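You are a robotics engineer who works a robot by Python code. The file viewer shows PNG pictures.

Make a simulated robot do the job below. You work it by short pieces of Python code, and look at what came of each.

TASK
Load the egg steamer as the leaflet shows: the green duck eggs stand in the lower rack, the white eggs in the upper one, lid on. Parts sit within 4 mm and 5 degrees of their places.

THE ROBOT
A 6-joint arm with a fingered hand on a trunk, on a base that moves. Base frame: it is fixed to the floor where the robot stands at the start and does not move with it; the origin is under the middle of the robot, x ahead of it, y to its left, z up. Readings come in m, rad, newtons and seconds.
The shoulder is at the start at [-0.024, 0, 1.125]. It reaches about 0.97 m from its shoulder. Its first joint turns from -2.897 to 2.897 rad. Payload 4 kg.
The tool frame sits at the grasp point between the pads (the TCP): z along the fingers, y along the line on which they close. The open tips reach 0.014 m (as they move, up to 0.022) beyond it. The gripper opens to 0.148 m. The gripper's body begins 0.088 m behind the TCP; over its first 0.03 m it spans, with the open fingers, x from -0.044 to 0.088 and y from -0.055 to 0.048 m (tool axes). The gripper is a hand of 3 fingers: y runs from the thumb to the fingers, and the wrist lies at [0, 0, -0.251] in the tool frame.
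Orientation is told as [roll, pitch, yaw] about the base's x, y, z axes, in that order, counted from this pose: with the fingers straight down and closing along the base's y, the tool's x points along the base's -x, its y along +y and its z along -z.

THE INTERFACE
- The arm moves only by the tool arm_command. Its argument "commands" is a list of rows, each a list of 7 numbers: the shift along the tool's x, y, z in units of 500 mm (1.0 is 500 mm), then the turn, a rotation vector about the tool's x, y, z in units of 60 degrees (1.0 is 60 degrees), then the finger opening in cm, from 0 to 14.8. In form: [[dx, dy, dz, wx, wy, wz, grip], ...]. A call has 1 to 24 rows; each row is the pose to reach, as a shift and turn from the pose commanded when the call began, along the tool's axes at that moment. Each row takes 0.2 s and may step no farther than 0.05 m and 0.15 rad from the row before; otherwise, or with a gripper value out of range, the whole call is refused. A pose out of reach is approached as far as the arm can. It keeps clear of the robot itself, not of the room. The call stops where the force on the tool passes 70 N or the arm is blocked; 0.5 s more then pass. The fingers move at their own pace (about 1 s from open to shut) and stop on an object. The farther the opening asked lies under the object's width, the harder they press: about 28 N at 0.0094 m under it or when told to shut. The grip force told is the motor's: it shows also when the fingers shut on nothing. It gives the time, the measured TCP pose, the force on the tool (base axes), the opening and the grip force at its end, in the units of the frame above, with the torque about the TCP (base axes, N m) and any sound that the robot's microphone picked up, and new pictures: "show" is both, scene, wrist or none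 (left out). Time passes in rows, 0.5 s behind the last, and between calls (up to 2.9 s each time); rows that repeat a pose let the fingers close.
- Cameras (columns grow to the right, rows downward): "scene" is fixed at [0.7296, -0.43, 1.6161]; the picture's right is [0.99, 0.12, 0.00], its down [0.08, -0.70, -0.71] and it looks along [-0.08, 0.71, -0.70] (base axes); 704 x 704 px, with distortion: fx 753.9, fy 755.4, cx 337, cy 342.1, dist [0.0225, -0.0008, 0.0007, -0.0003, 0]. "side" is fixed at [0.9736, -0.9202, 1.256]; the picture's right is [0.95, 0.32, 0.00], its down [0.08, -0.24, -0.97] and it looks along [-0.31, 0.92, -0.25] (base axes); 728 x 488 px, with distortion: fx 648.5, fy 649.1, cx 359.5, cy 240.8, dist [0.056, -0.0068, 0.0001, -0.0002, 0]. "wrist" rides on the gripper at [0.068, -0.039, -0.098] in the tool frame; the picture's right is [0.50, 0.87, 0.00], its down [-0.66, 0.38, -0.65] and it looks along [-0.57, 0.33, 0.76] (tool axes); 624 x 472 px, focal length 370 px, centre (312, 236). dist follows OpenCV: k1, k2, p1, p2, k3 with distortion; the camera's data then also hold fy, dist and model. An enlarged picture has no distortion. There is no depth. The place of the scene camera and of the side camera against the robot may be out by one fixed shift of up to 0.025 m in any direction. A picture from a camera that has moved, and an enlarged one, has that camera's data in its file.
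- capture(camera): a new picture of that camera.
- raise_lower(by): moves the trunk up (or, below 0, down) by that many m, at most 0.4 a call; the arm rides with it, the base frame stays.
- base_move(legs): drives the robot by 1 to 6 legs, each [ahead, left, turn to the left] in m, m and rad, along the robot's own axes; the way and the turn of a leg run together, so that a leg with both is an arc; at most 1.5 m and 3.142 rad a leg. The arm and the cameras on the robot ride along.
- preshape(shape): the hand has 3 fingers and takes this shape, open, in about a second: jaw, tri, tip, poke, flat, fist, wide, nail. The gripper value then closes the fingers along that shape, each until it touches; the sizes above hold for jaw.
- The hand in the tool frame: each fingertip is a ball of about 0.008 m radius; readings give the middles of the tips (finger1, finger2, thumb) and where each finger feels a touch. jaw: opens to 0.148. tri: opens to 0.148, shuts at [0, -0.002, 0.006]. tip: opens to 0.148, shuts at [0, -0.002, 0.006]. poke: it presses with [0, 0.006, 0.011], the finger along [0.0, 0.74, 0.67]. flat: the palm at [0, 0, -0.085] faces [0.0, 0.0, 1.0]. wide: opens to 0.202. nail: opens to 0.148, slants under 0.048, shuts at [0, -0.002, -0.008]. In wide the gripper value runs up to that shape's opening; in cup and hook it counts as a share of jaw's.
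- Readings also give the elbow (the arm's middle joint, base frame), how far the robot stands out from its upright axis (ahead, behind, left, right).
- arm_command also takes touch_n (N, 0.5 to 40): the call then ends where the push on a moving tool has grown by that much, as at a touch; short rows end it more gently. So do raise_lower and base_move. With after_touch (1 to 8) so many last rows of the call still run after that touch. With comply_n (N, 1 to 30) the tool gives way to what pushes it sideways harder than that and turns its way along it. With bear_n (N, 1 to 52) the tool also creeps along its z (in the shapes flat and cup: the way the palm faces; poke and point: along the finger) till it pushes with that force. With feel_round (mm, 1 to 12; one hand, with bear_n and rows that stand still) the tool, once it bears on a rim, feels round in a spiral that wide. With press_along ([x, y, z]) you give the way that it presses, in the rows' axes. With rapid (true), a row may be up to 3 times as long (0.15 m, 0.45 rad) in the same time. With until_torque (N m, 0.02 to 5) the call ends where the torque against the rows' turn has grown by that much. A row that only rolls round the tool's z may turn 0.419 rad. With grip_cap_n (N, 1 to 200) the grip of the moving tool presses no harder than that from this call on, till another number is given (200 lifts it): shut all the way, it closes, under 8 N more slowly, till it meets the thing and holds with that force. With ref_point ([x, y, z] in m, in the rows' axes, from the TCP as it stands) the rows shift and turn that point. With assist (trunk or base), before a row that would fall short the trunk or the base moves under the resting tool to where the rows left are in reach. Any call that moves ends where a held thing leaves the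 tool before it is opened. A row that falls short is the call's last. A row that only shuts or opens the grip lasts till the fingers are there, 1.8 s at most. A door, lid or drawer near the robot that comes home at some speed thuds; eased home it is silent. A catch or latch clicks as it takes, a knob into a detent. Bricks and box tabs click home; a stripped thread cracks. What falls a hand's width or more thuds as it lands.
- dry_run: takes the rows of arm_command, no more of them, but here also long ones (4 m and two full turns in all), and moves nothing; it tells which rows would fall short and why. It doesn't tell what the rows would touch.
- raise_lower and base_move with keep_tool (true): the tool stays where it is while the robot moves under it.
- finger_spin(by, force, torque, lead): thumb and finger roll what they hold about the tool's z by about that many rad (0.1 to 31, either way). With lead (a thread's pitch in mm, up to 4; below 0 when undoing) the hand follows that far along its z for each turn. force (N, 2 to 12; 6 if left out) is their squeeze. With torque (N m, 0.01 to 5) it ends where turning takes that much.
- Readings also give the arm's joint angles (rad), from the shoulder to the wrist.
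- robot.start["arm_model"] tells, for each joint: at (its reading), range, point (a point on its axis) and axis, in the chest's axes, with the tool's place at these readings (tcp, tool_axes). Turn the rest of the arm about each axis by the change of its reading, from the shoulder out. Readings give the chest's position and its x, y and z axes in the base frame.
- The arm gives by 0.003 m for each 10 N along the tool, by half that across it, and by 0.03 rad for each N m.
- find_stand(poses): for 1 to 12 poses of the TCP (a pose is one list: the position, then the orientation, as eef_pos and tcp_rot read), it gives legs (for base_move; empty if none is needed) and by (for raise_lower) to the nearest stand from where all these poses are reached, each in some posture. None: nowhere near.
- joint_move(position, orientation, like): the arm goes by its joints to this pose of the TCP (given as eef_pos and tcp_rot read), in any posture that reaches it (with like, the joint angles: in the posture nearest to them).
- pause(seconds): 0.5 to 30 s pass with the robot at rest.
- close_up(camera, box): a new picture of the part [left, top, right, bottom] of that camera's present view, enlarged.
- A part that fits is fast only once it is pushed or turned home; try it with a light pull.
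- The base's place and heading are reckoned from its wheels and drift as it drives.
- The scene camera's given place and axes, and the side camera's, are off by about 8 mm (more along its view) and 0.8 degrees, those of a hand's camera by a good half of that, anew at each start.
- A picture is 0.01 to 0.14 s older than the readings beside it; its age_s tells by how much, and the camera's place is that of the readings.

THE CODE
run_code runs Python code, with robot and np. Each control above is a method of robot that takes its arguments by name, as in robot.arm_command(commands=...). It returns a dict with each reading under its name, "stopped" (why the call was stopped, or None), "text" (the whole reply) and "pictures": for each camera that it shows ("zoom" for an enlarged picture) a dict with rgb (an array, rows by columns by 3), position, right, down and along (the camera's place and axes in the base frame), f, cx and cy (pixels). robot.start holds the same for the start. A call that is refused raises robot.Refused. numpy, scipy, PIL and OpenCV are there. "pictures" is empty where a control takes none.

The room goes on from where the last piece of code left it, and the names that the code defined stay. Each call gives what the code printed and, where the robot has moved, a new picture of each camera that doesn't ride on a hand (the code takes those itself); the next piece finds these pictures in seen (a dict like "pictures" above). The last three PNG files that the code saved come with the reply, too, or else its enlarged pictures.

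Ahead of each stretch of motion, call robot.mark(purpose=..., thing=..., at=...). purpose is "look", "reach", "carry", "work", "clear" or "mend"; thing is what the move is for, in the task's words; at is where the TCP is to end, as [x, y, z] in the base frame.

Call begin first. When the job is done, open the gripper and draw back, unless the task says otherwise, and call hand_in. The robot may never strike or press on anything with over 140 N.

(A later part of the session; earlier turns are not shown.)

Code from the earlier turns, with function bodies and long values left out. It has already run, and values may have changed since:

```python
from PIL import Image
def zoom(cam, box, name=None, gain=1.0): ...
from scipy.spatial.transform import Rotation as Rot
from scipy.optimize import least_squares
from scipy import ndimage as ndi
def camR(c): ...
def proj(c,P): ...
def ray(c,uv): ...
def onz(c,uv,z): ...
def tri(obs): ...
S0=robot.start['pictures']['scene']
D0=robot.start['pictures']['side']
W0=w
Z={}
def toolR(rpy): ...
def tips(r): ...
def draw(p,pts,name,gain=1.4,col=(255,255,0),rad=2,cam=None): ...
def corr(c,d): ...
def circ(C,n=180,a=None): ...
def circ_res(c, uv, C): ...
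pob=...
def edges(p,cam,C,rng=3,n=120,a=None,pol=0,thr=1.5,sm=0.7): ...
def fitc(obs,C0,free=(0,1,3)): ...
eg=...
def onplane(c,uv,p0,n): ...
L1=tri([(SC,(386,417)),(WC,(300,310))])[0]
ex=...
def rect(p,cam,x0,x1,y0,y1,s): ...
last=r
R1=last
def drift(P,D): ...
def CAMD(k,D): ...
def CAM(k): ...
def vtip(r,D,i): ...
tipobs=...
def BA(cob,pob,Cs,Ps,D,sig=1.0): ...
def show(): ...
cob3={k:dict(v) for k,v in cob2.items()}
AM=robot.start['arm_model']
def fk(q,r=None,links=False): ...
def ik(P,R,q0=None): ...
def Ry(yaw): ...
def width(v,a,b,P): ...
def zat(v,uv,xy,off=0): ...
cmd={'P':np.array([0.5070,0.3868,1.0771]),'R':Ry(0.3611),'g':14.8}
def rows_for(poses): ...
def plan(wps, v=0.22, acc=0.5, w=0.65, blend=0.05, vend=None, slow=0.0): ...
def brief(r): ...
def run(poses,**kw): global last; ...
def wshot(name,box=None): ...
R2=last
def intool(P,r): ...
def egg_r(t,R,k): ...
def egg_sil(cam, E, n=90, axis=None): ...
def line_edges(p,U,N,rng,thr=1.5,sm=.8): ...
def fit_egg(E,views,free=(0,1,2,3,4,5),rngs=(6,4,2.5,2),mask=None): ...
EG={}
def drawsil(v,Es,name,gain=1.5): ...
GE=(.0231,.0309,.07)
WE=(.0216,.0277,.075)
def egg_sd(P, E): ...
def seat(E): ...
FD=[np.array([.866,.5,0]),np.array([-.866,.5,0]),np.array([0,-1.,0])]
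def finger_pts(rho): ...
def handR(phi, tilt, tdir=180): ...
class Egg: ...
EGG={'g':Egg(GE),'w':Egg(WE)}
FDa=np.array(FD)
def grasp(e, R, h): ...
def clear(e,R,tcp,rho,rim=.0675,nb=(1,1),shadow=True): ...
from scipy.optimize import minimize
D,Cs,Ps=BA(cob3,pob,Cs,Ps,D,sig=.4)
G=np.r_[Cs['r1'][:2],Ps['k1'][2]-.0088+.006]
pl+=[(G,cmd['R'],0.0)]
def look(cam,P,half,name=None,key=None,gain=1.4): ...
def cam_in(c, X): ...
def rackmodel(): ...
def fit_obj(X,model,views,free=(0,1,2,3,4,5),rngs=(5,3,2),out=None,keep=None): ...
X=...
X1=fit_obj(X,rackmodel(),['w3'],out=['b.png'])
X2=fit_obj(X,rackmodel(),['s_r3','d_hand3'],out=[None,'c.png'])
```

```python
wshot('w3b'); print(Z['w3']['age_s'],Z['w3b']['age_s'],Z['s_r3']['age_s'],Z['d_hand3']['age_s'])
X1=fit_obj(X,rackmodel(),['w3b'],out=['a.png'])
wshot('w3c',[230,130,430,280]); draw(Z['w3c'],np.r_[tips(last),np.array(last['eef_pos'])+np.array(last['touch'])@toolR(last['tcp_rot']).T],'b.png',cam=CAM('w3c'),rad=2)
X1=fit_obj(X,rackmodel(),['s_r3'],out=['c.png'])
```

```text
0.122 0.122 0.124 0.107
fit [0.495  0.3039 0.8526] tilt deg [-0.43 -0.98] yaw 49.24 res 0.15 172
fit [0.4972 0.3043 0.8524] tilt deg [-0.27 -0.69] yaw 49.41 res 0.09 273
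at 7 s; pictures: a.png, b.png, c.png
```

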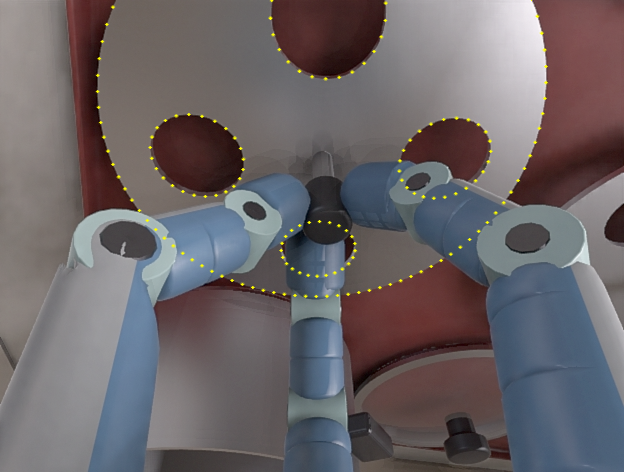

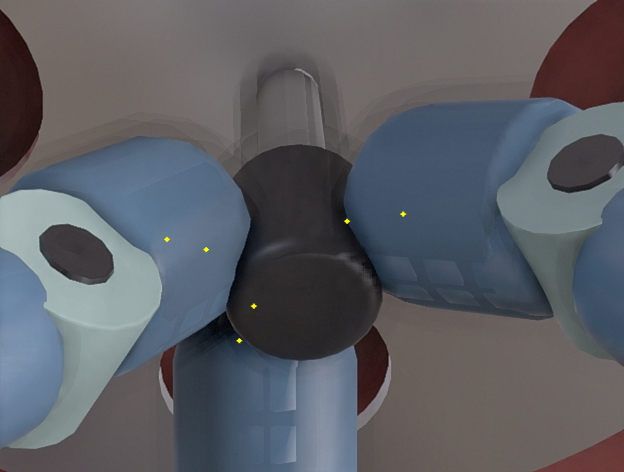

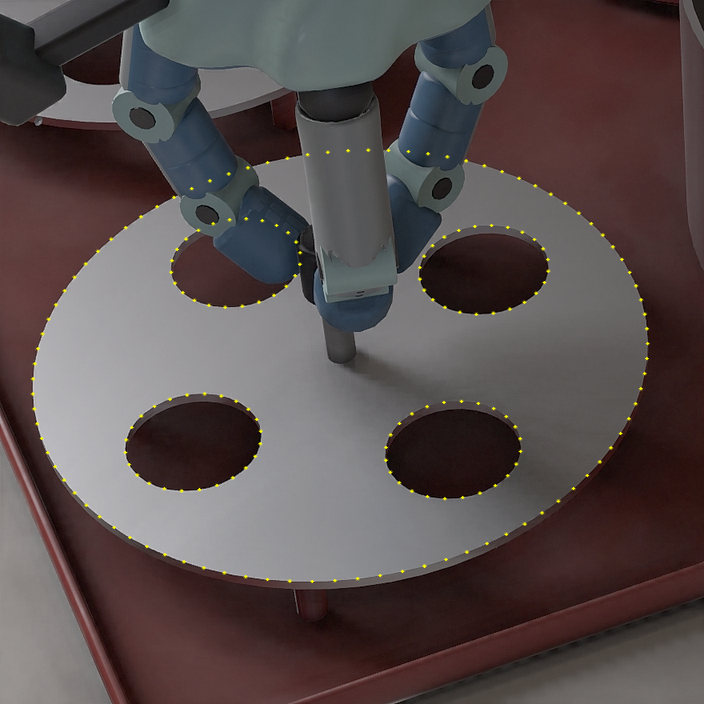

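```python
R3=last
Hv=np.array([.7052,.0058,1.002])
robot.mark(purpose='carry',thing='lower rack',at=[.705,.006,.892])
pl=plan([(cmd['P']+[0,0,.125],None,0),(Hv+[0,0,.018],Ry(.3611+.01),0),(Hv,None,0)],v=.2,blend=[.06,.016]); print(len(pl))
r=run(pl); R4=last
wshot('w4'); look('scene',Hv+[0,0,-.06],110,key='s4'); look('side',Hv+[0,0,-.04],85,key='d4')
X=np.r_[np.array(last['eef_pos'])+toolR(last['tcp_rot'])@[.004,.0012,.0374],0,0,np.radians(50)]
pts=np.concatenate([circ(Cs['pot'],90),circ(np.r_[X[:3],Cs['r1'][3]],90)])
draw(Z['w4'],pts,'a.png',cam=CAM('w4'),rad=1);draw(Z['s4'],pts,'b.png',cam=CAM('s4'),rad=1);draw(Z['d4'],pts,'c.png',cam=CAM('d4'),rad=1)
```

```text
14
t 10.2 stop None pos [0.7038, 0.0062, 1.0016] rot [0.002, -0.004, 0.37] F [-0.8, -0.7, -0.9] T [-0.01, 0.01, 0.0] open 0.0154 gf 19.7
   fingertips: [[0.0153, 0.0078, 0.0056], [-0.0072, 0.0039, 0.0038], [0.0006, -0.0102, 0.004]] | touch: [[0.0114, 0.0056, 0.0043], [-0.0031, 0.0023, 0.003], [0.0018, -0.006, 0.0032]] | joint angles: [0.681, 0.613, 0.0, 1.351, 0.098, 1.079, -2.304] | joints allow a turn about the tool's z of: [5.236, -0.698]
   err [-0.0014  0.0004 -0.0004] [ 0.0033 -0.003  -0.0011]
at 10 s; pictures: scene, side, a.png, b.png, c.png
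```

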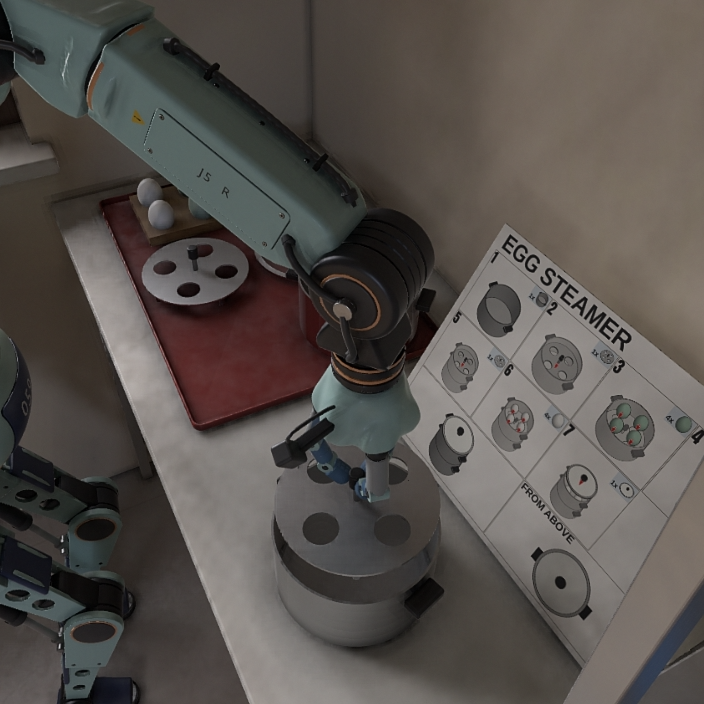

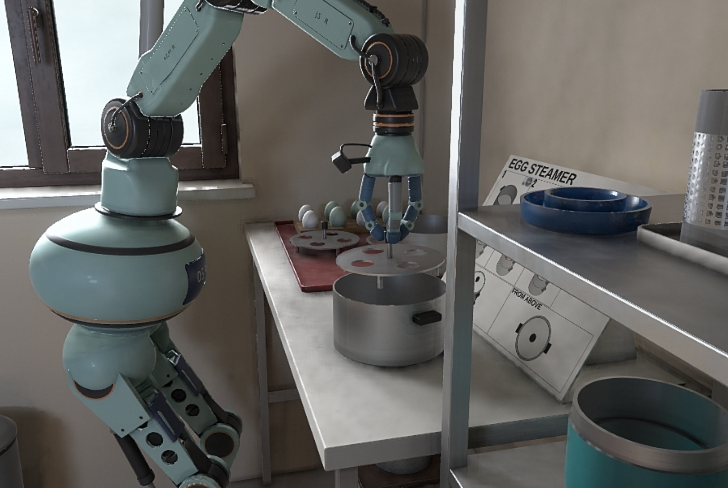

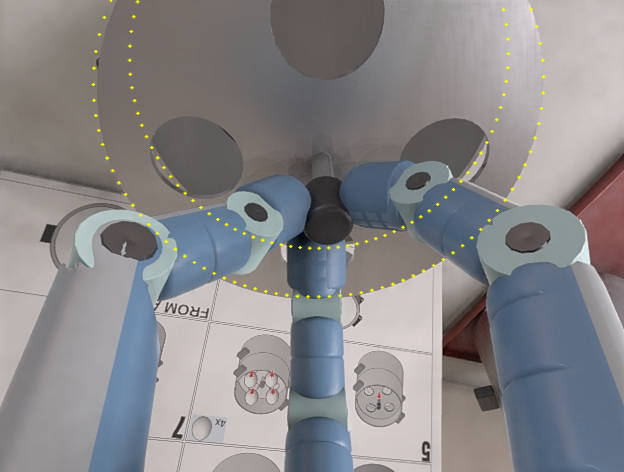

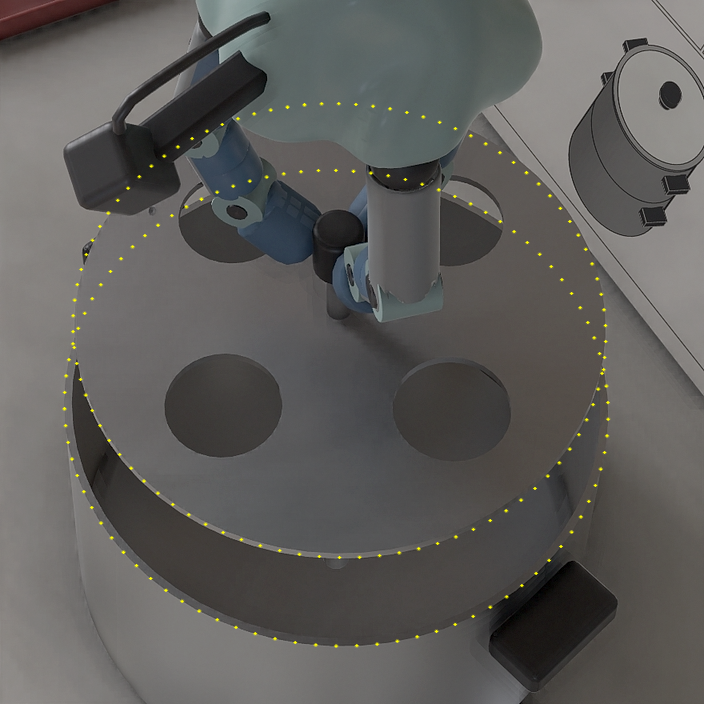

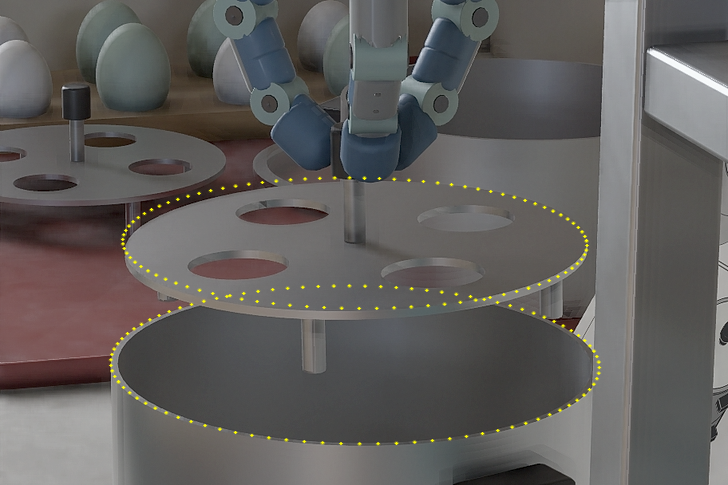

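```python
X4=fit_obj(X,rackmodel(),['s4','d4'],rngs=(6,3,2),out=['a.png','b.png'])
X4w=fit_obj(X4,rackmodel(),['w4'],out=['c.png'])
print(Cs['pot'],intool(X4[:3],last),intool(X4w[:3],last))
for k,r in (('w1',R1),('w2',R2),('w3',R3),('w4',R4)):
    c=Z[k];R=toolR(r['tcp_rot']); p,Rf=fk(r['joint angles'],r); print(k,R.T@(c['position']-r['eef_pos']),(camR(c)@R).ravel(),'fk',p-r['eef_pos'],Rot.from_matrix(Rf@R.T).as_rotvec(),r['chest position'],r['chest axes'][2])
```

```text
fit [0.6995 0.0085 0.9624] tilt deg [ 0.39 -1.73] yaw 50.1 res 0.11 466
fit [0.6986 0.0072 0.9637] tilt deg [-0.02 -2.12] yaw 49.95 res 0.1 184
[0.6998 0.0074 0.9184 0.0881] [0.0034 0.0036 0.0392] [0.0047 0.0027 0.0378]
w1 [ 0.0685 -0.0408 -0.0968] [ 0.4994  0.8663 -0.0011 -0.6565  0.3776 -0.653  -0.5653  0.3268  0.7574] fk [ 0.0001 -0.     -0.0004] [-0.0007  0.0018 -0.0019] [0.1068, 0.1703, 1.13] [0.124, 0.0471, 0.9912]
w2 [ 0.0683 -0.0399 -0.0981] [ 0.5     0.8661 -0.0014 -0.6552  0.3772 -0.6545 -0.5663  0.3281  0.7561] fk [0.     0.0007 0.0007] [0.     0.     0.0005] [0.1066, 0.1701, 1.1299] [0.1236, 0.0467, 0.9912]
w3 [ 0.069  -0.0402 -0.097 ] [ 0.4995  0.8663 -0.0015 -0.6556  0.3768 -0.6543 -0.5663  0.3278  0.7562] fk [0.0007 0.     0.0003] [-0.0004  0.001   0.0001] [0.1067, 0.1702, 1.1299] [0.1237, 0.0468, 0.9912]
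w4 [ 0.0682 -0.0397 -0.0967] [ 0.5016  0.8651 -0.0019 -0.6565  0.3792 -0.652  -0.5634  0.3283  0.7582] fk [ 0.0005  0.0005 -0.0006] [0.0004 0.0048 0.0013] [0.1066, 0.1702, 1.1299] [0.1237, 0.0468, 0.9912]
at 10 s; pictures: a.png, b.png, c.png
```

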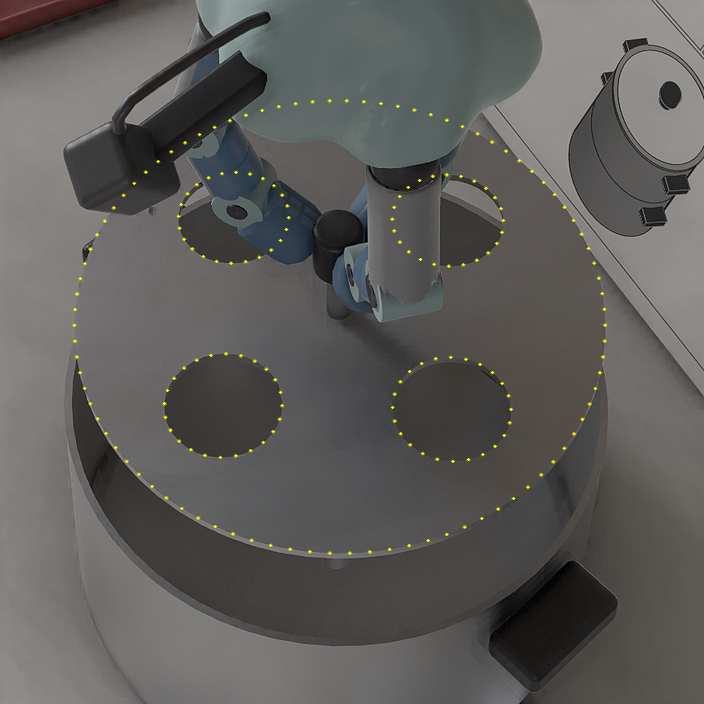

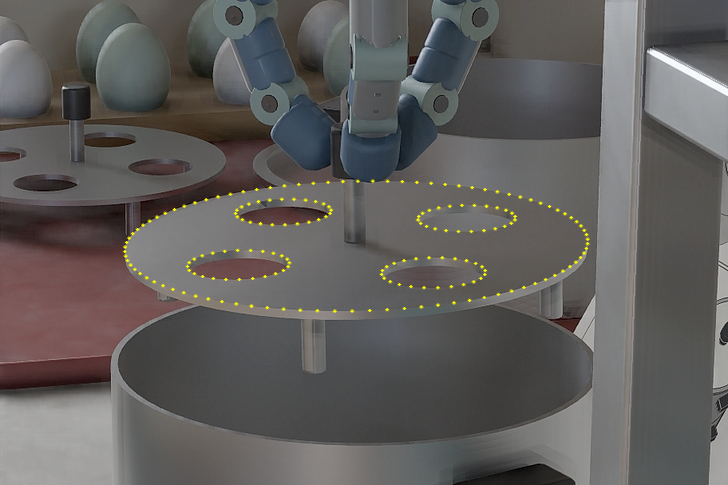

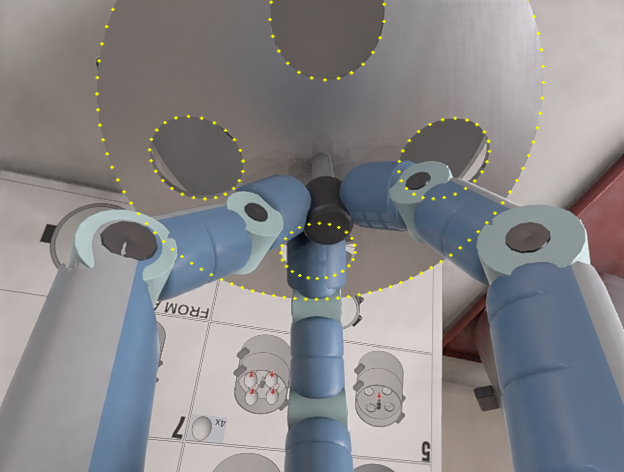

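```python
def held_target(X,Pd,yawd):
    # command pose that brings the held thing (measured pose X) level to Pd with that yaw
    Ro=Rot.from_rotvec([X[3],X[4],0])*Rot.from_rotvec([0,0,X[5]]); dR=(Rot.from_rotvec([0,0,yawd])*Ro.inv()).as_matrix()
    return np.array(Pd)+dR@(cmd['P']-X[:3]),dR@cmd['R']
Pd,Rd=held_target(X4,np.r_[Cs['pot'][:2],.852],np.radians(50.0)); print(Pd)
robot.mark(purpose='carry',thing='lower rack',at=Pd.tolist())
r=run(plan([(Pd+[0,0,.085],Rd,0),(Pd+[0,0,.007],Rd,0)],v=.1,acc=.3,blend=.01))
r=run([(Pd+[0,0,z],Rd,0) for z in (.004,.001,-.001,-.003,-.005)],touch_n=3)
R5=last
wshot('w5'); look('scene',Cs['pot'][:3]+[0,0,-.03],100,key='s5')
X5=fit_obj(np.r_[Cs['pot'][:2],.852,0,0,np.radians(50)],rackmodel(),['w5'],out=['a.png'])
draw(Z['s5'],np.concatenate([circ(C,60) for C in rackmodel()]),'b.png',cam=cam_in(CAM('s5'),X5),rad=1)
```

```text
[0.7067 0.005  0.8915]
t 11.9 stop None pos [0.7065, 0.004, 0.8978] rot [0.002, 0.032, 0.37] F [1.5, 0.5, -0.8] T [0.0, 0.01, 0.0] open 0.0155 gf 20.2
   fingertips: [[0.0153, 0.0078, 0.0056], [-0.0072, 0.0039, 0.0038], [0.0006, -0.0102, 0.004]] | touch: [[0.0108, 0.0058, 0.0053], [-0.0027, 0.0033, 0.0047], [0.0024, -0.0065, 0.0041]] | joint angles: [0.658, 0.771, 0.0, 1.374, 0.079, 0.92, -2.283] | joints allow a turn about the tool's z of: [5.236, -0.698]
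   err [-0.0002 -0.001  -0.0007] [-0.0029  0.0003  0.0007]
t 13.3 stop stopped in row 5: the force on the tool changed by as much as was asked; the commanded pose now lies on the row's line, as far along as the tool got pos [0.7069, 0.0043, 0.8909] rot [0.002, 0.032, 0.37] F [-0.5, -0.2, 1.4] T [-0.01, -0.02, -0.01] open 0.0149 gf 19.9
   fingertips: [[0.0153, 0.0078, 0.0056], [-0.0072, 0.0039, 0.0038], [0.0006, -0.0102, 0.004]] | touch: [[0.0109, 0.0063, 0.0052], [-0.0033, 0.0017, 0.0039], [0.0025, -0.0063, 0.0044]] | joint angles: [0.658, 0.782, 0.0, 1.374, 0.08, 0.908, -2.285] | joints allow a turn about the tool's z of: [5.236, -0.698] | stopped in row 5: the force on the tool changed by as much as was asked; the commanded pose now lies on the row's line, as far along as the tool got
   err [0. 0. 0.] [0. 0. 0.]
fit [0.7002 0.004  0.8538] tilt deg [-0.2  -0.38] yaw 50.42 res 0.11 152
at 13 s; pictures: scene, side, a.png, b.png
```

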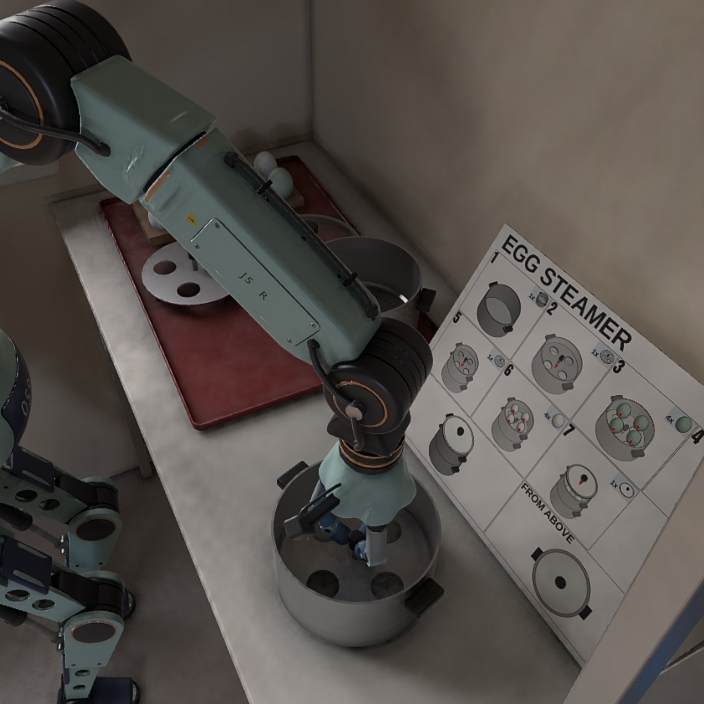

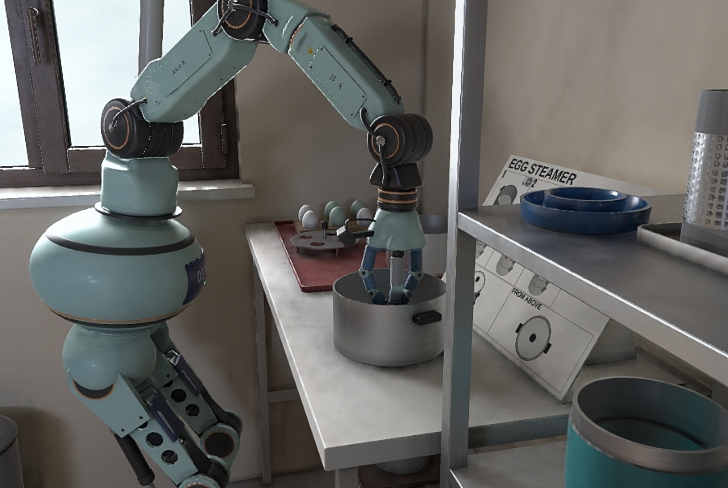

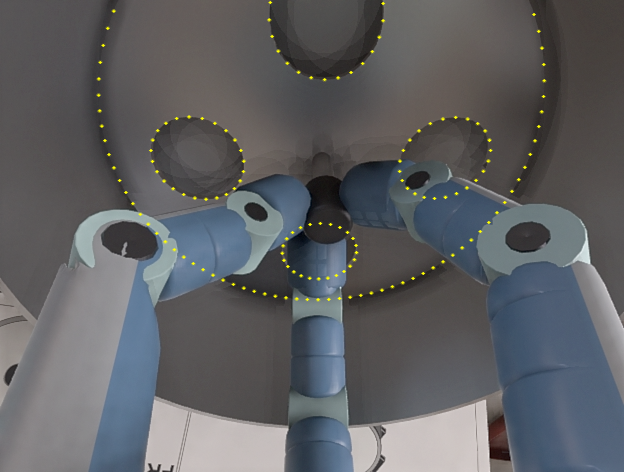

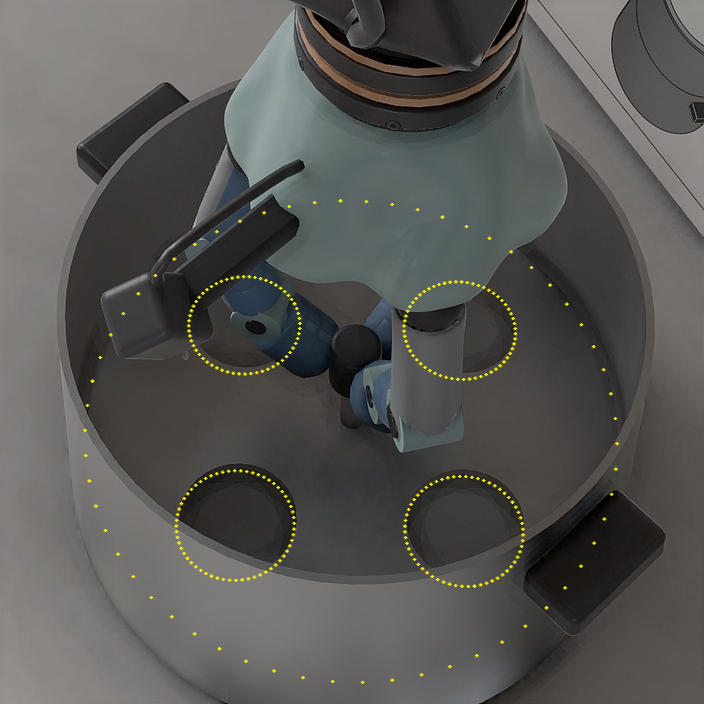

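```python
MOUNT_P=np.array([.0686,-.0403,-.0971]); MR=np.array([[.4998,.866,-.0015],[-.656,.3774,-.6535],[-.5656,.3276,.7569]]); u_,s_,v_=np.linalg.svd(MR); MOUNT_R=u_@v_
ST={}
def state(name,r,wpic,start=False):
    Rr=toolR(r['tcp_rot']); Pr=np.array(r['eef_pos']); Pf,Rf=fk(r['joint angles'],r)
    Rc=camR(wpic).T@MOUNT_R; Pc=wpic['position']-Rc@MOUNT_P
    ST[name]=dict(P=(Pr+Pf+Pc)/3,R=Rot.from_matrix([Rr,Rf,Rc]).mean().as_matrix(),r=r,start=start)
VS={}
state('0',robot.start,W0,True); state('1',R1,Z['w1']); state('2',R2,Z['w2']); state('3',R3,Z['w3']); state('4',R4,Z['w4']); state('5',R5,Z['w5'])
for s_,ks in {'0':('w_pot','w_rack','w_ins'),'1':('w1','w1a','w1b'),'2':('w2',),'3':('w3','w3b','w3c'),'4':('w4',),'5':('w5',)}.items():
    for k in ks: VS[k]=s_
def spose(s,D):
    P,R=ST[s]['P'],ST[s]['R']; d=D.get('n'+s)
    if d is not None: P=P+d[:3]; R=Rot.from_rotvec(d[3:]).as_matrix()@R
    if ST[s]['start']: Rb=Rot.from_rotvec(D['b'][3:]).as_matrix(); P=Rb@P+D['b'][:3]; R=Rb@R
    return P,R
def CAMD(k,D):
    if k[0]!='w': return corr(Z[k],D[k[0]])
    P,R=spose(VS[k],D); c=dict(Z[k]); c['position']=P+R@(MOUNT_P+D['w'][:3])
    c['right'],c['down'],c['along']=MOUNT_R@Rot.from_rotvec(D['w'][3:]).as_matrix().T@R.T
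    return c
def CAM(k): return CAMD(k,D)
def wshot(name,box=None):
    Z[name]=robot.capture(camera='wrist')['pictures']['wrist'] if box is None else zoom('wrist',box)
    s='t%.1f'%last['t']
    if s not in ST: state(s,last,Z[name])
    VS[name]=s; return Z[name]
def solve(D,resf,keys,prior):
    ks=list(keys); sz=[len(D[k]) for k in ks]; off=np.r_[0,np.cumsum(sz)]
    def un(x):
        E=dict(D); E.update({k:x[off[i]:off[i+1]] for i,k in enumerate(ks)}); return E
    def f(x):
        E=un(x); r=resf(E); r=np.sign(r)*np.sqrt(2*(np.sqrt(1+r*r)-1)); return np.r_[r,prior(E)]
    s=least_squares(f,np.concatenate([D[k] for k in ks]),x_scale='jac',max_nfev=25); print('cost',round(s.cost,1),len(s.fun))
    return un(s.x)
for k in Cs: D['C'+k]=Cs[k].copy()
for k in Ps: D['P'+k]=Ps[k].copy()
for s_ in '012345': D['n'+s_]=np.zeros(6)
D['X3']=X2.copy();D['X4']=X4.copy();D['X5']=X5.copy(); D['cap']=np.array([.0675,-.049,.0084,.079,-.0168,.0077]); D['hole']=np.array([.0493,.018])*Cs['r1'][3]/.0834
capfree={'f2a':('2',{'d_hand2':(212,222),'s_hand2':(129,290),'w2':(589,228)}),'f2b':('2',{'d_hand2':(238,316),'s_hand2':(180,391),'w2':(470,160)}),
         'f3a':('3',{'d_hand3':(238,174),'s_r3':(142,118),'w3':(527,237)}),'f3b':('3',{'d_hand3':(275,263),'s_r3':(207,214),'w3':(418,181)}),
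         'f4a':('4',{'d4':(233,15),'w4':(527,237)}),'f4b':('4',{'d4':(269,104),'s4':(237,212),'w4':(418,181)}),'f5b':('5',{'s5':(255,327),'w5':(418,180)})}
for k,(s_,ob) in capfree.items():
    pob[k]=ob; D['P'+k]=tri([(CAM(v),uv) for v,uv in ob.items()])[0]
capobs=[('1',0,0,'d_hand1',(244,298)),('1',0,0,'s_hand1',(155,329)),('1',0,1,'d_hand1',(226,367)),('1',0,1,'s_hand1',(136,416)),
        ('1',1,0,'d_hand1',(515,297)),('1',1,0,'s_hand1',(565,282)),('1',1,1,'d_hand1',(535,365)),('1',1,1,'s_hand1',(597,361)),
        ('0',1,0,'d_hand',(470,296)),('0',1,0,'s_hand',(396,234)),('0',1,1,'d_hand',(499,364)),('0',1,1,'s_hand',(456,304))]
tipobs2=[('0' if rr is robot.start else '1',i,v,uv) for v,uv,rr,i in tipobs]
robs={}
def rmodel(D): return [np.array([0,0,0,D['Cr1'][3]])]+[np.array([D['hole'][0]*np.cos(a),D['hole'][0]*np.sin(a),0,D['hole'][1]]) for a in np.arange(4)*np.pi/2]
def get_robs(key,views,rg=1.8):
    robs[key]=[(v,i,e) for v in views for i,C in enumerate(rmodel(D)) for e in [edges(Z[v],cam_in(CAM(v),D[key]),C,rng=rg,n=100 if i==0 else 30,thr=3)] if len(e)>3]
D0w=D['w'].copy()
# edges of the held rack: found with each view's own fit
for key,vs,Xs in (('X3',['s_r3','d_hand3'],X2),('X4',['s4','d4'],X4)):
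    D[key]=Xs.copy(); get_robs(key,vs)
for key,v in (('X3','w3'),('X4','w4'),('X5','w5')):
    Xw=fit_obj(D[key],rmodel(D),[v]); robs.setdefault(key,[]).extend([(v,i,e) for i,C in enumerate(rmodel(D)) for e in [edges(Z[v],cam_in(CAM(v),Xw),C,rng=1.5,n=100 if i==0 else 30,thr=3)] if len(e)>3])
cob3['pot']['w5']=[(100,372),(200,406),(380,424),(470,406)]
def resf(D,parts=False):
    cam={}; r={}
    def cm(v):
        if v not in cam: cam[v]=CAMD(v,D)
        return cam[v]
    for k in cob3:
        for v,uv in cob3[k].items():
            if len(uv) and not(k=='pot' and v=='w5'): r[k+v]=circ_res(cm(v),uv,D['C'+k])/.4/max(1,np.sqrt(len(uv)/12))/(2 if v[0]=='d' else 1)
    for k in pob:
        for v,uv in pob[k].items(): r[k+v]=(proj(cm(v),D['P'+k])[0]-uv)/1.5
    M=rmodel(D)
    for key in robs:
        cc={}
        for v,i,e in robs[key]:
            if v not in cc: cc[v]=cam_in(cm(v),D[key])
            r[key+v+str(i)]=circ_res(cc[v],e,M[i])/.4/max(1,np.sqrt(len(e)/8))
    for s,i,j,v,uv in capobs:
        P,R=spose(s,D); c=D['cap'][3*j:3*j+3]; u=FD[i]; q=u*c[0]+[0,0,c[1]]+np.cross([0,0,1],u)*c[2]*(-1 if i==0 else 1)
        r['cap'+s+str(i)+str(j)+v]=(proj(cm(v),P+R@q)[0]-uv)/1.2
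    for s,i,v,uv in tipobs2:
        P,R=spose(s,D); r['tip'+s+str(i)+v]=(proj(cm(v),P+R@(FD[i]*(.0823+D['t'][0])+[0,0,.0062+D['t'][1]]))[0]-uv)/2.5
    return r if parts else np.concatenate(list(r.values()))
def prior(D):
    return np.concatenate([D['w'][:3]/.003,D['w'][3:]/.006,D['s'][3:]/.01,D['d'][3:]/.01,(D['s'][:3]-D['d'][:3])/.01,(D['s'][:3]+D['d'][:3])/2/.016,
             D['b']/[.006,.006,.001,.003,.003,.012],(D['t']-[0.002,-.003])/[.002,.001]]+[D[k]/[.0004,.0004,.0004,.0012,.0012,.0012] for k in D if k[0]=='n']+[D['X5'][3:5]/.01])
import time; t0=time.time()
D=solve(D,resf,list(D),prior); print(time.time()-t0)
for k in D: print(k,D[k])
print({k:round(float(np.median(abs(v))),1) for k,v in resf(D,True).items() if np.median(abs(v))>.8})
```

```text
fit [0.4955 0.3039 0.8528] tilt deg [-0.46 -0.94] yaw 49.25 res 0.15 171
fit [0.6988 0.0069 0.9639] tilt deg [ 0.03 -2.08] yaw 49.89 res 0.1 184
fit [0.7003 0.0045 0.8539] tilt deg [-0.17 -0.24] yaw 50.38 res 0.11 154
cost 221.2 3061
62.67691731452942
s [-0.0028  0.006  -0.0116  0.0014 -0.0069  0.003 ]
d [-0.0017  0.0086 -0.0118 -0.0067  0.0007  0.0133]
w [-0.002   0.0009  0.004  -0.0014 -0.0002  0.0038]
b [ 0.0006  0.0004 -0.0006  0.0018 -0.0005  0.0103]
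t [ 0.0016 -0.0035]
Cpot [0.6996 0.0045 0.9184 0.0884]
Cins [0.6642 0.4065 0.9223 0.0883]
Cr1 [0.5009 0.3026 0.8516 0.083 ]
Cr2 [0.3997 0.4694 0.8516 0.0829]
Clid [0.5634 0.5713 0.838  0.09  ]
Pk1 [0.5008 0.3032 0.8935]
Pk2 [0.3998 0.4692 0.8945]
Pkl [0.5632 0.5724 0.8764]
Pb1 [0.5007 0.303  0.8511]
n0 [ 0.      0.     -0.0001  0.0004 -0.0004  0.0001]
n1 [-0.0005 -0.0001  0.0003 -0.0013 -0.0014 -0.0007]
n2 [-0.0004  0.0002  0.0005 -0.0009 -0.0007 -0.0007]
n3 [0.0009 0.     0.     0.0002 0.0007 0.0002]
n4 [ 0.     -0.0001 -0.0007  0.0014  0.0011  0.0007]
n5 [ 0. -0. -0.  0.  0.  0.]
X3 [ 0.4969  0.3026  0.8522 -0.0051 -0.0129  0.8606]
X4 [ 0.6994  0.0055  0.9626  0.0061 -0.0315  0.8724]
X5 [ 0.7008  0.0031  0.8534 -0.0004 -0.0035  0.8792]
cap [ 0.0662 -0.0493  0.0095  0.0778 -0.0174  0.0087]
hole [0.049  0.0179]
Pf2a [0.4413 0.3056 0.9836]
Pf2b [0.4513 0.3038 0.951 ]
Pf3a [0.4514 0.3031 0.9321]
Pf3b [0.4655 0.3015 0.9013]
Pf4a [0.6534 0.0049 1.0425]
Pf4b [0.6675 0.0037 1.011 ]
Pf5b [0.6702 0.001  0.9039]
{'k1w2': 0.9, 'klw_ins': 0.8, 'klw1': 0.9, 'f2as_hand2': 2.3, 'X4w41': 1.0, 'cap010s_hand': 1.0, 'tip02s_hand': 1.1, 'tip02d_hand': 0.8, 'tip11s_hand1': 1.2}
at 13 s; pictures: none, as the robot has not moved
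```

```python
def sync():
    for k in Cs: Cs[k]=D['C'+k].copy()
    for k in list(Ps): Ps[k]=D['P'+k].copy()
sync()
for k,(a,b) in eg.items():
    P=tri([(CAM('s_egg'),a),(CAM('d_racks'),b)])[0]
    E0=np.r_[P,(.023,.0307,.07) if k[0]=='g' else (.0215,.0275,.075)]
    EG[k],e,n=fit_egg(E0,['s_egg','d_racks']); print(k,EG[k],round(e,2),n)
def intoolS(P,s):
    p,R=spose(s,D); return R.T@(P-p)
for k,(s_,ob) in capfree.items():
    q=intoolS(D['P'+k],s_); f=np.array(ST[s_]['r']['fingertips'][0]); print(k,'r',(q@FD[0]).round(4),'z',q[2].round(4),'lat',np.cross(FD[0],q)[2].round(4),'tip',(f@FD[0]).round(4),f[2])
for s_,dv,sv,obs in (('2','d_hand2','s_hand2',[((522,220),(546,229)),((498,314),(524,345))]),('3','d_hand3','s_r3',[((489,177),(483,77)),((449,264),(440,187))])):
    for a,b in obs:
        q=intoolS(tri([(CAM(dv),a),(CAM(sv),b)])[0],s_); f=np.array(ST[s_]['r']['fingertips'][1]); print('finger2',s_,'r',(q@FD[1]).round(4),'z',q[2].round(4),'lat',np.cross(FD[1],q)[2].round(4),'tip',(f@FD[1]).round(4),f[2])
print(D['cap'])
im=Z['d_hand']['rgb'][170:450,360:560]; Image.fromarray(im).resize((800,1120),Image.LANCZOS).save('a.png')
P0_,R0_=spose('0',D)
for uv in [(405,205),(470,296),(499,364),(514,426),(488,400),(533,395),(485,378),(527,371)]:
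    q=R0_.T@(onplane(CAM('d_hand'),uv,P0_,R0_@np.cross([0,0,1],FD[1]))[0]-P0_); print(uv,(q@FD[1]).round(4),q[2].round(4))
print('wall foot',onz(SC:=corr(S0,D['s']),[(60,203),(310,142),(60,195),(300,133)],.8215))
```

```text
w1 [0.3103 0.5916 0.8611 0.0215 0.0275 0.0709] 0.06 117
g1 [0.3713 0.6297 0.8648 0.023  0.0307 0.0665] 0.09 116
w2 [0.4322 0.6679 0.8612 0.0215 0.0275 0.0727] 0.06 124
g2 [0.4933 0.706  0.8649 0.023  0.0307 0.0671] 0.09 117
w3 [0.2721 0.6526 0.8614 0.0215 0.0274 0.0826] 0.07 115
g3 [0.3331 0.6909 0.865  0.023  0.0305 0.079 ] 0.09 106
g4 [0.394  0.729  0.8651 0.0229 0.0306 0.0762] 0.09 109
w4 [0.4551 0.7668 0.8612 0.0214 0.0278 0.0614] 0.06 100
f2a r 0.059 z -0.0433 lat -0.0072 tip 0.0361 0.0061
f2b r 0.0488 z -0.0106 lat -0.0073 tip 0.0361 0.0061
f3a r 0.0497 z -0.0419 lat -0.0089 tip 0.0178 0.0048
f3b r 0.0356 z -0.0111 lat -0.0083 tip 0.0178 0.0048
f4a r 0.0498 z -0.042 lat -0.009 tip 0.0171 0.0056
f4b r 0.0356 z -0.0106 lat -0.0082 tip 0.0171 0.0056
f5b r 0.0359 z -0.0117 lat -0.0092 tip 0.0171 0.0056
finger2 2 r 0.0572 z -0.0438 lat 0.0092 tip 0.0362 0.0054
finger2 2 r 0.0461 z -0.0117 lat 0.0106 tip 0.0362 0.0054
finger2 3 r 0.042 z -0.0412 lat 0.0091 tip 0.0081 0.0036
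finger2 3 r 0.026 z -0.0115 lat 0.0079 tip 0.0081 0.0036
[ 0.0662 -0.0493  0.0095  0.0778 -0.0174  0.0087]
(405, 205) 0.0387 -0.09
(470, 296) 0.0663 -0.0484
(499, 364) 0.0784 -0.0168
(514, 426) 0.0843 0.0123
(488, 400) 0.0727 -0.0003
(533, 395) 0.0936 -0.0019
(485, 378) 0.0717 -0.0105
(527, 371) 0.0912 -0.0132
wall foot [[0.0977 0.6577 0.8215]
 [0.5134 0.9309 0.8215]
 [0.0881 0.6822 0.8215]
 [0.4878 0.9637 0.8215]]
at 13 s; pictures: a.png
```

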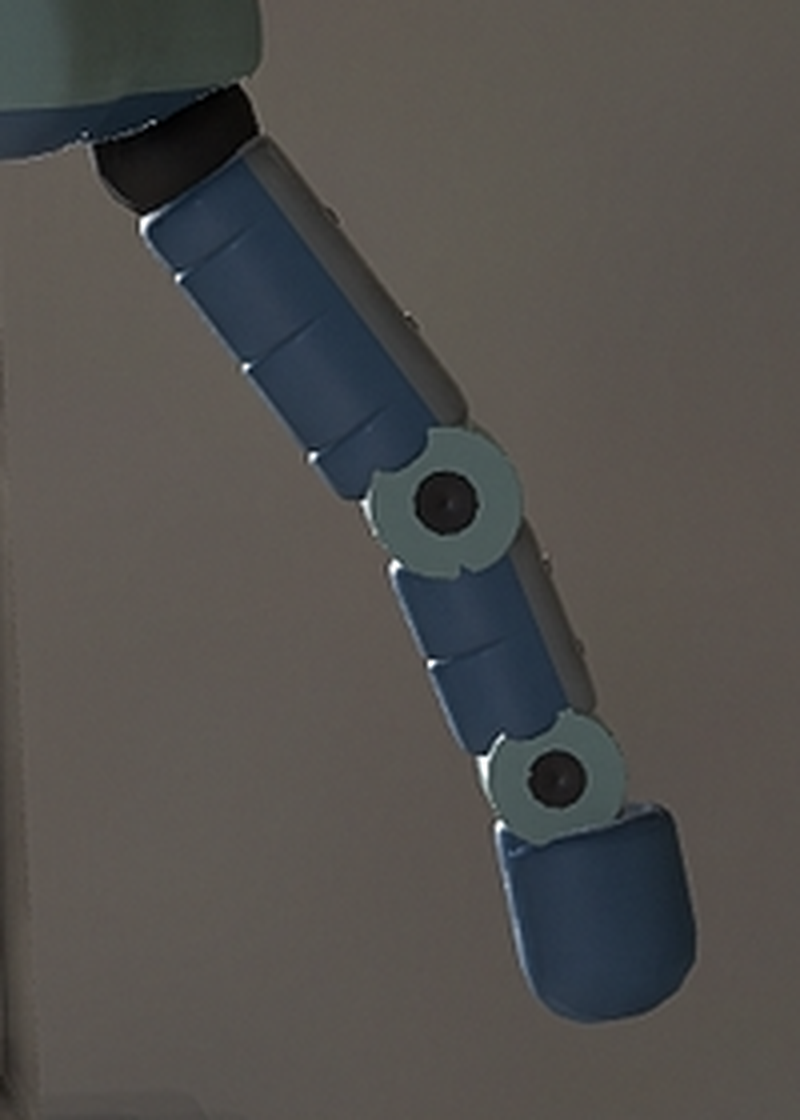

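```python
GE=(.023,.0306,.072); WE=(.0215,.0275,.072); EGG={'g':Egg(GE),'w':Egg(WE)}
def finger2d(rho):
    xs=[.008,.0175,.031,.0823]
    j2=np.array([np.interp(rho,xs,[.042,.0497,.058,.0662]),np.interp(rho,xs,[-.0412,-.042,-.0435,-.049])])
    j3=np.array([np.interp(rho,xs,[.026,.0357,.0475,.078]),np.interp(rho,xs,[-.0105,-.0105,-.011,-.017])])
    tp=np.array([rho,.006]); a=(tp-j3)/np.linalg.norm(tp-j3); o=np.array([a[1],-a[0]])
    return tp-.0026*a+.0025*o,a,j3,j2
def finger_pts(rho):
    dc,a,j3,j2=finger2d(rho); s=np.linspace(0,1,8)[:,None]; b=np.array([.035,-.095])
    Q=np.concatenate([dc-a*.008*s[::2]/s[6],j3+(j2-j3)*s,j2+(b-j2)*s]); rr=np.r_[[.0103]*4,np.linspace(.008,.009,8),[.0098]*8]
    return np.concatenate([Q[:,:1]*u+Q[:,1:]*np.array([0,0,1]) for u in FD]),np.tile(rr,3)
def grasp(e,R,h):
    x=np.array([0,0,.029])
    for it in range(6):
        dc=finger2d(x[2])[0]
        T=(np.r_[x[:2],-h+dc[1]-.006]+FDa*dc[0])@R.T; f=e.sd(T)-.0098; n=e.nrm(T)@R
        x=x-np.linalg.solve(np.c_[n[:,:2],(n*FDa).sum(1)],f)
    return R@np.r_[x[:2],-h-.006],x[2],np.degrees(np.arcsin(-n[:,2]))
def clear(e,R,tcp,rho,rim=.067,nb=(1,1),shadow=True):
    c=np.array([.049,0,e.seat]); Q,rr=finger_pts(rho); Q=Q@R.T+tcp+c
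    pr=np.hypot(Q[:,0],Q[:,1])
    wall=np.where(Q[:,2]<rim,.0859-pr,np.hypot(np.maximum(.0859-pr,0),Q[:,2]-rim))-rr
    knob=np.hypot(np.maximum(pr-.0065,0),np.maximum(Q[:,2]-.041,0))-rr-.0015
    ne=[(e.sd(Q-p,shadow)-rr).min() for p,k in zip(([0,.049,e.seat],[0,-.049,e.seat],[-.049,0,e.seat]),list(nb)+[1]) if k]
    return wall.min(),knob.min(),min(ne),(Q[:,2]-rr).min()
def best(nm,h,nb,tmax=45,starts=((264,30,210),(210,28,160),(240,35,180),(180,15,180))):
    e=EGG[nm]; out=[]
    def f(x):
        R=handR(*x); tcp,rho,el=grasp(e,R,h); return -min(clear(e,R,tcp,rho+.0015,nb=nb))*1e3+max(0,x[1]-tmax)
    for s0 in starts:
        s=minimize(f,s0,method='Nelder-Mead',options=dict(initial_simplex=np.array(s0)+np.r_[[[0,0,0]],np.diag([8,5,12])],xatol=.3,fatol=.02)); out.append((s.fun,s.x))
    x=min(out,key=lambda o:o[0])[1]; R=handR(*x); tcp,rho,el=grasp(e,R,h)
    print(nm,h,nb,x.round(0),np.round(np.array(clear(e,R,tcp,rho+.0015,nb=nb))*1e3,1),el.round(0),round(rho,4)); return x
for nm in 'gw':
    for nb in ((1,1),(1,0),(0,0)):
        for h in (.010,.014,.018,.022): best(nm,h,nb)
```

```text
g 0.01 (1, 1) [206.  28. 154.] [ 1.5  1.4  1.4 10.1] [18.  5. 20.] 0.0284
g 0.014 (1, 1) [211.  28. 150.] [ 2.3  2.3  2.3 15.9] [24. 10. 24.] 0.0272
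g 0.018 (1, 1) [216.  29. 149.] [ 4.   4.1  4.  18.5] [30. 16. 28.] 0.0256
g 0.022 (1, 1) [259.  28. 208.] [ 6.   6.   6.  22.9] [34. 23. 36.] 0.0234
g 0.01 (1, 0) [211.  37. 163.] [5.6 5.5 5.6 5.6] [18.  3. 22.] 0.0289
g 0.014 (1, 0) [212.  36. 179.] [6.6 6.6 6.6 6.6] [21. 11. 29.] 0.0275
g 0.018 (1, 0) [214.  38. 192.] [8.4 8.4 8.4 8.4] [26. 19. 36.] 0.0257
g 0.022 (1, 0) [218.  41. 202.] [10.8 10.8 10.8 10.8] [32. 28. 44.] 0.0234
g 0.01 (0, 0) [260.  44. 200.] [ 7.6 11.   8.8  7.6] [21.  3. 21.] 0.0293
g 0.014 (0, 0) [222.  45. 164.] [10.9 11.  11.3 10.9] [26. 10. 27.] 0.0279
g 0.018 (0, 0) [229.  45. 173.] [14.  14.1 19.8 14.1] [32. 18. 33.] 0.026
g 0.022 (0, 0) [242.  45. 180.] [17.5 17.7 30.9 19.2] [39. 27. 38.] 0.0235
w 0.01 (1, 1) [211.  30. 151.] [2.8 2.8 2.8 7.5] [20.  7. 20.] 0.0268
w 0.014 (1, 1) [261.  33. 213.] [4.1 4.1 4.1 8.1] [25. 13. 28.] 0.0255
w 0.018 (1, 1) [260.  29. 208.] [ 5.8  5.8  5.8 14.5] [31. 20. 33.] 0.0235
w 0.022 (1, 1) [257.  27. 202.] [ 7.8  7.8  7.8 20.5] [37. 28. 38.] 0.0211
w 0.01 (1, 0) [214.  36. 156.] [5.4 5.5 5.4 5.4] [20.  6. 21.] 0.027
w 0.014 (1, 0) [215.  34. 171.] [7. 7. 7. 7.] [24. 13. 28.] 0.0255
w 0.018 (1, 0) [217.  34. 185.] [9.  9.  9.  9.1] [29. 21. 36.] 0.0236
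w 0.022 (1, 0) [222.  36. 197.] [11.8 11.7 11.8 11.7] [35. 30. 43.] 0.0211
w 0.01 (0, 0) [216.  37. 156.] [ 5.7  6.  12.7  5.7] [21.  6. 21.] 0.0271
w 0.014 (0, 0) [258.  39. 198.] [ 9.2  9.3 17.4  9.2] [27. 13. 27.] 0.0257
w 0.018 (0, 0) [230.  41. 170.] [13.  13.1 25.8 13. ] [34. 21. 34.] 0.0238
w 0.022 (0, 0) [240.  42. 180.] [17.2 17.3 36.7 17.2] [41. 31. 41.] 0.0211
at 13 s; pictures: none, as the robot has not moved
```

```python
BODY=np.array([[0,0,-.11],[0,0,-.13],[0,0,-.17],[0,0,-.2],[0,0,-.251],[.077,-.0445,-.117],[.05,-.029,-.12]]+[list(u*.03+[0,0,-.105]) for u in FD]); BODYR=np.array([.03,.045,.035,.045,.07,.021,.012,.02,.02,.02])
def hand_pts(P,R,rho):
    Q,rr=finger_pts(rho); return np.r_[Q,BODY]@R.T+P,np.r_[rr,BODYR]
def cyl_sd(Q,xy,r,ztop): return np.hypot(np.maximum(np.hypot(Q[:,0]-xy[0],Q[:,1]-xy[1])-r,0),np.maximum(Q[:,2]-ztop,0))
def ring_sd(Q,xy,ri,ro,ztop):
    pr=np.hypot(Q[:,0]-xy[0],Q[:,1]-xy[1]); return np.hypot(np.maximum(np.maximum(ri-pr,pr-ro),0),np.maximum(Q[:,2]-ztop,0))
U_=np.array([.839,.544,0]);V_=np.array([-.544,.839,0])
on_board=set(EG); tray={'r2','lid','ins'}
LN=np.array([.718,.5165,-.4666])
def room_clear(Q,rr,skip=None,detail=False):
    c={'wallL':.515-Q@V_,'wallR':.93-Q@U_,'board':Q[:,2]-.8445}
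    for k in on_board:
        if k!=skip: c[k]=EGG[k[0]].sd(Q-EG[k][:3],True)
    if 'r2' in tray: c['r2']=np.minimum(cyl_sd(Q,Cs['r2'],.083,.852),cyl_sd(Q,Cs['r2'],.008,.895))
    if 'lid' in tray: c['lid']=cyl_sd(Q,Cs['lid'],.017,.877)
    if 'ins' in tray: c['ins']=cyl_sd(Q,Cs['ins'],.11,.923)
    lf=-(Q-L1)@LN; along=(Q-L1)@ex; c['leaf']=np.sqrt(np.maximum(lf,0)**2+np.maximum(-along,0)**2+np.maximum(Q[:,2]-1.095,0)**2)
    c['post']=np.hypot(Q[:,0]-.87,Q[:,1]+.29)-.03
    c={k:float((v-rr).min()) for k,v in c.items()}
    return c if detail else min(c.values())
def Rz(a): return Rot.from_rotvec([0,0,np.radians(a)]).as_matrix()
def ik2(P,R,q0=None):
    # fast damped Newton
    q=np.array(last['joint angles'] if q0 is None else q0,float); ix=[0,1,3,4,5,6]
    for it in range(40):
        p,Rt=fk(q); e=np.r_[P-p,.3*Rot.from_matrix(R@Rt.T).as_rotvec()]
        if np.linalg.norm(e)<2e-5: break
        J=np.zeros((6,6))
        for n_,i in enumerate(ix):
            q2=q.copy();q2[i]+=1e-5;p2,R2_=fk(q2); dR=R2_@Rt.T; J[:,n_]=np.r_[p2-p,.3*np.array([dR[2,1],dR[0,2],dR[1,0]])]/1e-5
        d=np.linalg.solve(J.T@J+1e-5*np.eye(6),J.T@e); q[ix]+=d*min(1,.4/np.abs(d).max())
    return q,np.linalg.norm(e)
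def ikw(P,R):
    # closed form, elbow up, wrist not flipped
    C=np.array(last['chest axes']).T; c=np.array(last['chest position']); w=C.T@(P-R[:,2]*.2507-c)-[.03,0,0]
    a=np.arctan2(w[1],w[0]); d=np.linalg.norm(w); L1_,L2_=.3763,.3477
    if d>L1_+L2_-.002: return None,d
    el=np.arctan2(w[2],np.hypot(w[0],w[1])); b=np.arccos((L1_**2+d*d-L2_**2)/(2*L1_*d)); e=np.pi-np.arccos((L1_**2+L2_**2-d*d)/(2*L1_*L2_))
    q0=np.array(AM['at']); e0=np.arctan2(.3702,.0674)-np.arctan2(-.1146,.3283)
    q=np.array([-a,q0[1]+np.arctan2(.3702,.0674)-(el+b),0,q0[3]+e-e0,0,0,0])
    q[4:]=q0[4:]; Rb=fk(q)[1]; A=[C@v for v in np.array(AM['axis'])[4:]]
    best_=None
    q[4:]=[0,.8,0]; p,Rt=fk(q); q[6]=0
    ang=Rot.from_matrix(Rt.T@R).as_rotvec()[2]; q[6]=ang
    q,err=ik2(P,R,q); q[6]=(q[6]+np.pi)%(2*np.pi)-np.pi
    return (q if err<1e-4 else None),d
print(ikw(cmd['P'],cmd['R']),last['joint angles'])
RK=D['X5'].copy(); RK[:3]=[.7002,.004,.8520]
def holepos(RK,i): a=RK[5]+i*np.pi/2; return RK[:3]+.049*np.array([np.cos(a),np.sin(a),0]),np.degrees(a)
def place_R(cfg,mir,role,ang):
    phi,tilt,tdir=cfg
    if mir: phi,tdir=360-phi,360-tdir
    return Rz(ang)@handR(phi+120*role,tilt,tdir),(tdir+ang)%360
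cfg=(212,28,150); e=EGG['g']
for i in range(4):
    hp,ang=holepos(RK,i)
    for mir in (0,1):
        for role in range(3):
            R,ld=place_R(cfg,mir,role,ang); tcp,rho,el=grasp(e,R,.015); P=hp+[0,0,e.seat]+tcp
            q,d=ikw(P,R); Q,rr=hand_pts(P,R,rho); camd=(np.degrees(np.arctan2(*(R@[.866,-.5,0])[1::-1]))-ld+180)%360-180
            print(i,round(ang),'mir',mir,'role',role,'lean',round(ld),'cam vs lean',round(camd),'q',None if q is None else q.round(2),round(d,3),'room',round(room_clear(Q[-10:],rr[-10:]),3),'cam-rim',(ring_sd(Q[-10:],Cs['pot'],.086,.0885,.9184)-rr[-10:]).min().round(3))
```

```text
(None, np.float64(0.6058706283479466)) [0.658, 0.782, 0.0, 1.374, 0.08, 0.908, -2.285]
0 50 mir 0 role 0 lean 200 cam vs lean 2 q None 0.513 room 0.088 cam-rim 0.016
0 50 mir 0 role 1 lean 200 cam vs lean 119 q None 0.513 room 0.113 cam-rim 0.046
0 50 mir 0 role 2 lean 200 cam vs lean -115 q None 0.513 room 0.113 cam-rim 0.046
0 50 mir 1 role 0 lean 260 cam vs lean -119 q None 0.633 room 0.113 cam-rim 0.045
0 50 mir 1 role 1 lean 260 cam vs lean -2 q None 0.633 room 0.088 cam-rim 0.017
0 50 mir 1 role 2 lean 260 cam vs lean 115 q None 0.633 room 0.113 cam-rim 0.045
1 140 mir 0 role 0 lean 290 cam vs lean 2 q None 0.629 room 0.088 cam-rim 0.017
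1 140 mir 0 role 1 lean 290 cam vs lean 119 q None 0.629 room 0.113 cam-rim 0.046
1 140 mir 0 role 2 lean 290 cam vs lean -115 q None 0.629 room 0.113 cam-rim 0.046
1 140 mir 1 role 0 lean 350 cam vs lean -119 q None 0.672 room 0.113 cam-rim 0.046
1 140 mir 1 role 1 lean 350 cam vs lean -2 q None 0.672 room 0.088 cam-rim 0.017
1 140 mir 1 role 2 lean 350 cam vs lean 115 q None 0.672 room 0.113 cam-rim 0.046
2 230 mir 0 role 0 lean 20 cam vs lean 2 q None 0.674 room 0.088 cam-rim 0.017
2 230 mir 0 role 1 lean 20 cam vs lean 119 q None 0.674 room 0.113 cam-rim 0.045
2 230 mir 0 role 2 lean 20 cam vs lean -115 q None 0.674 room 0.113 cam-rim 0.045
2 230 mir 1 role 0 lean 80 cam vs lean -119 q None 0.563 room 0.113 cam-rim 0.046
2 230 mir 1 role 1 lean 80 cam vs lean -2 q None 0.563 room 0.088 cam-rim 0.016
2 230 mir 1 role 2 lean 80 cam vs lean 115 q None 0.563 room 0.113 cam-rim 0.046
3 320 mir 0 role 0 lean 110 cam vs lean 2 q None 0.567 room 0.088 cam-rim 0.016
3 320 mir 0 role 1 lean 110 cam vs lean 119 q None 0.567 room 0.113 cam-rim 0.046
3 320 mir 0 role 2 lean 110 cam vs lean -115 q None 0.567 room 0.113 cam-rim 0.046
3 320 mir 1 role 0 lean 170 cam vs lean -119 q None 0.515 room 0.113 cam-rim 0.046
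3 320 mir 1 role 1 lean 170 cam vs lean -2 q None 0.515 room 0.088 cam-rim 0.016
3 320 mir 1 role 2 lean 170 cam vs lean 115 q None 0.515 room 0.113 cam-rim 0.046
at 13 s; pictures: none, as the robot has not moved
```

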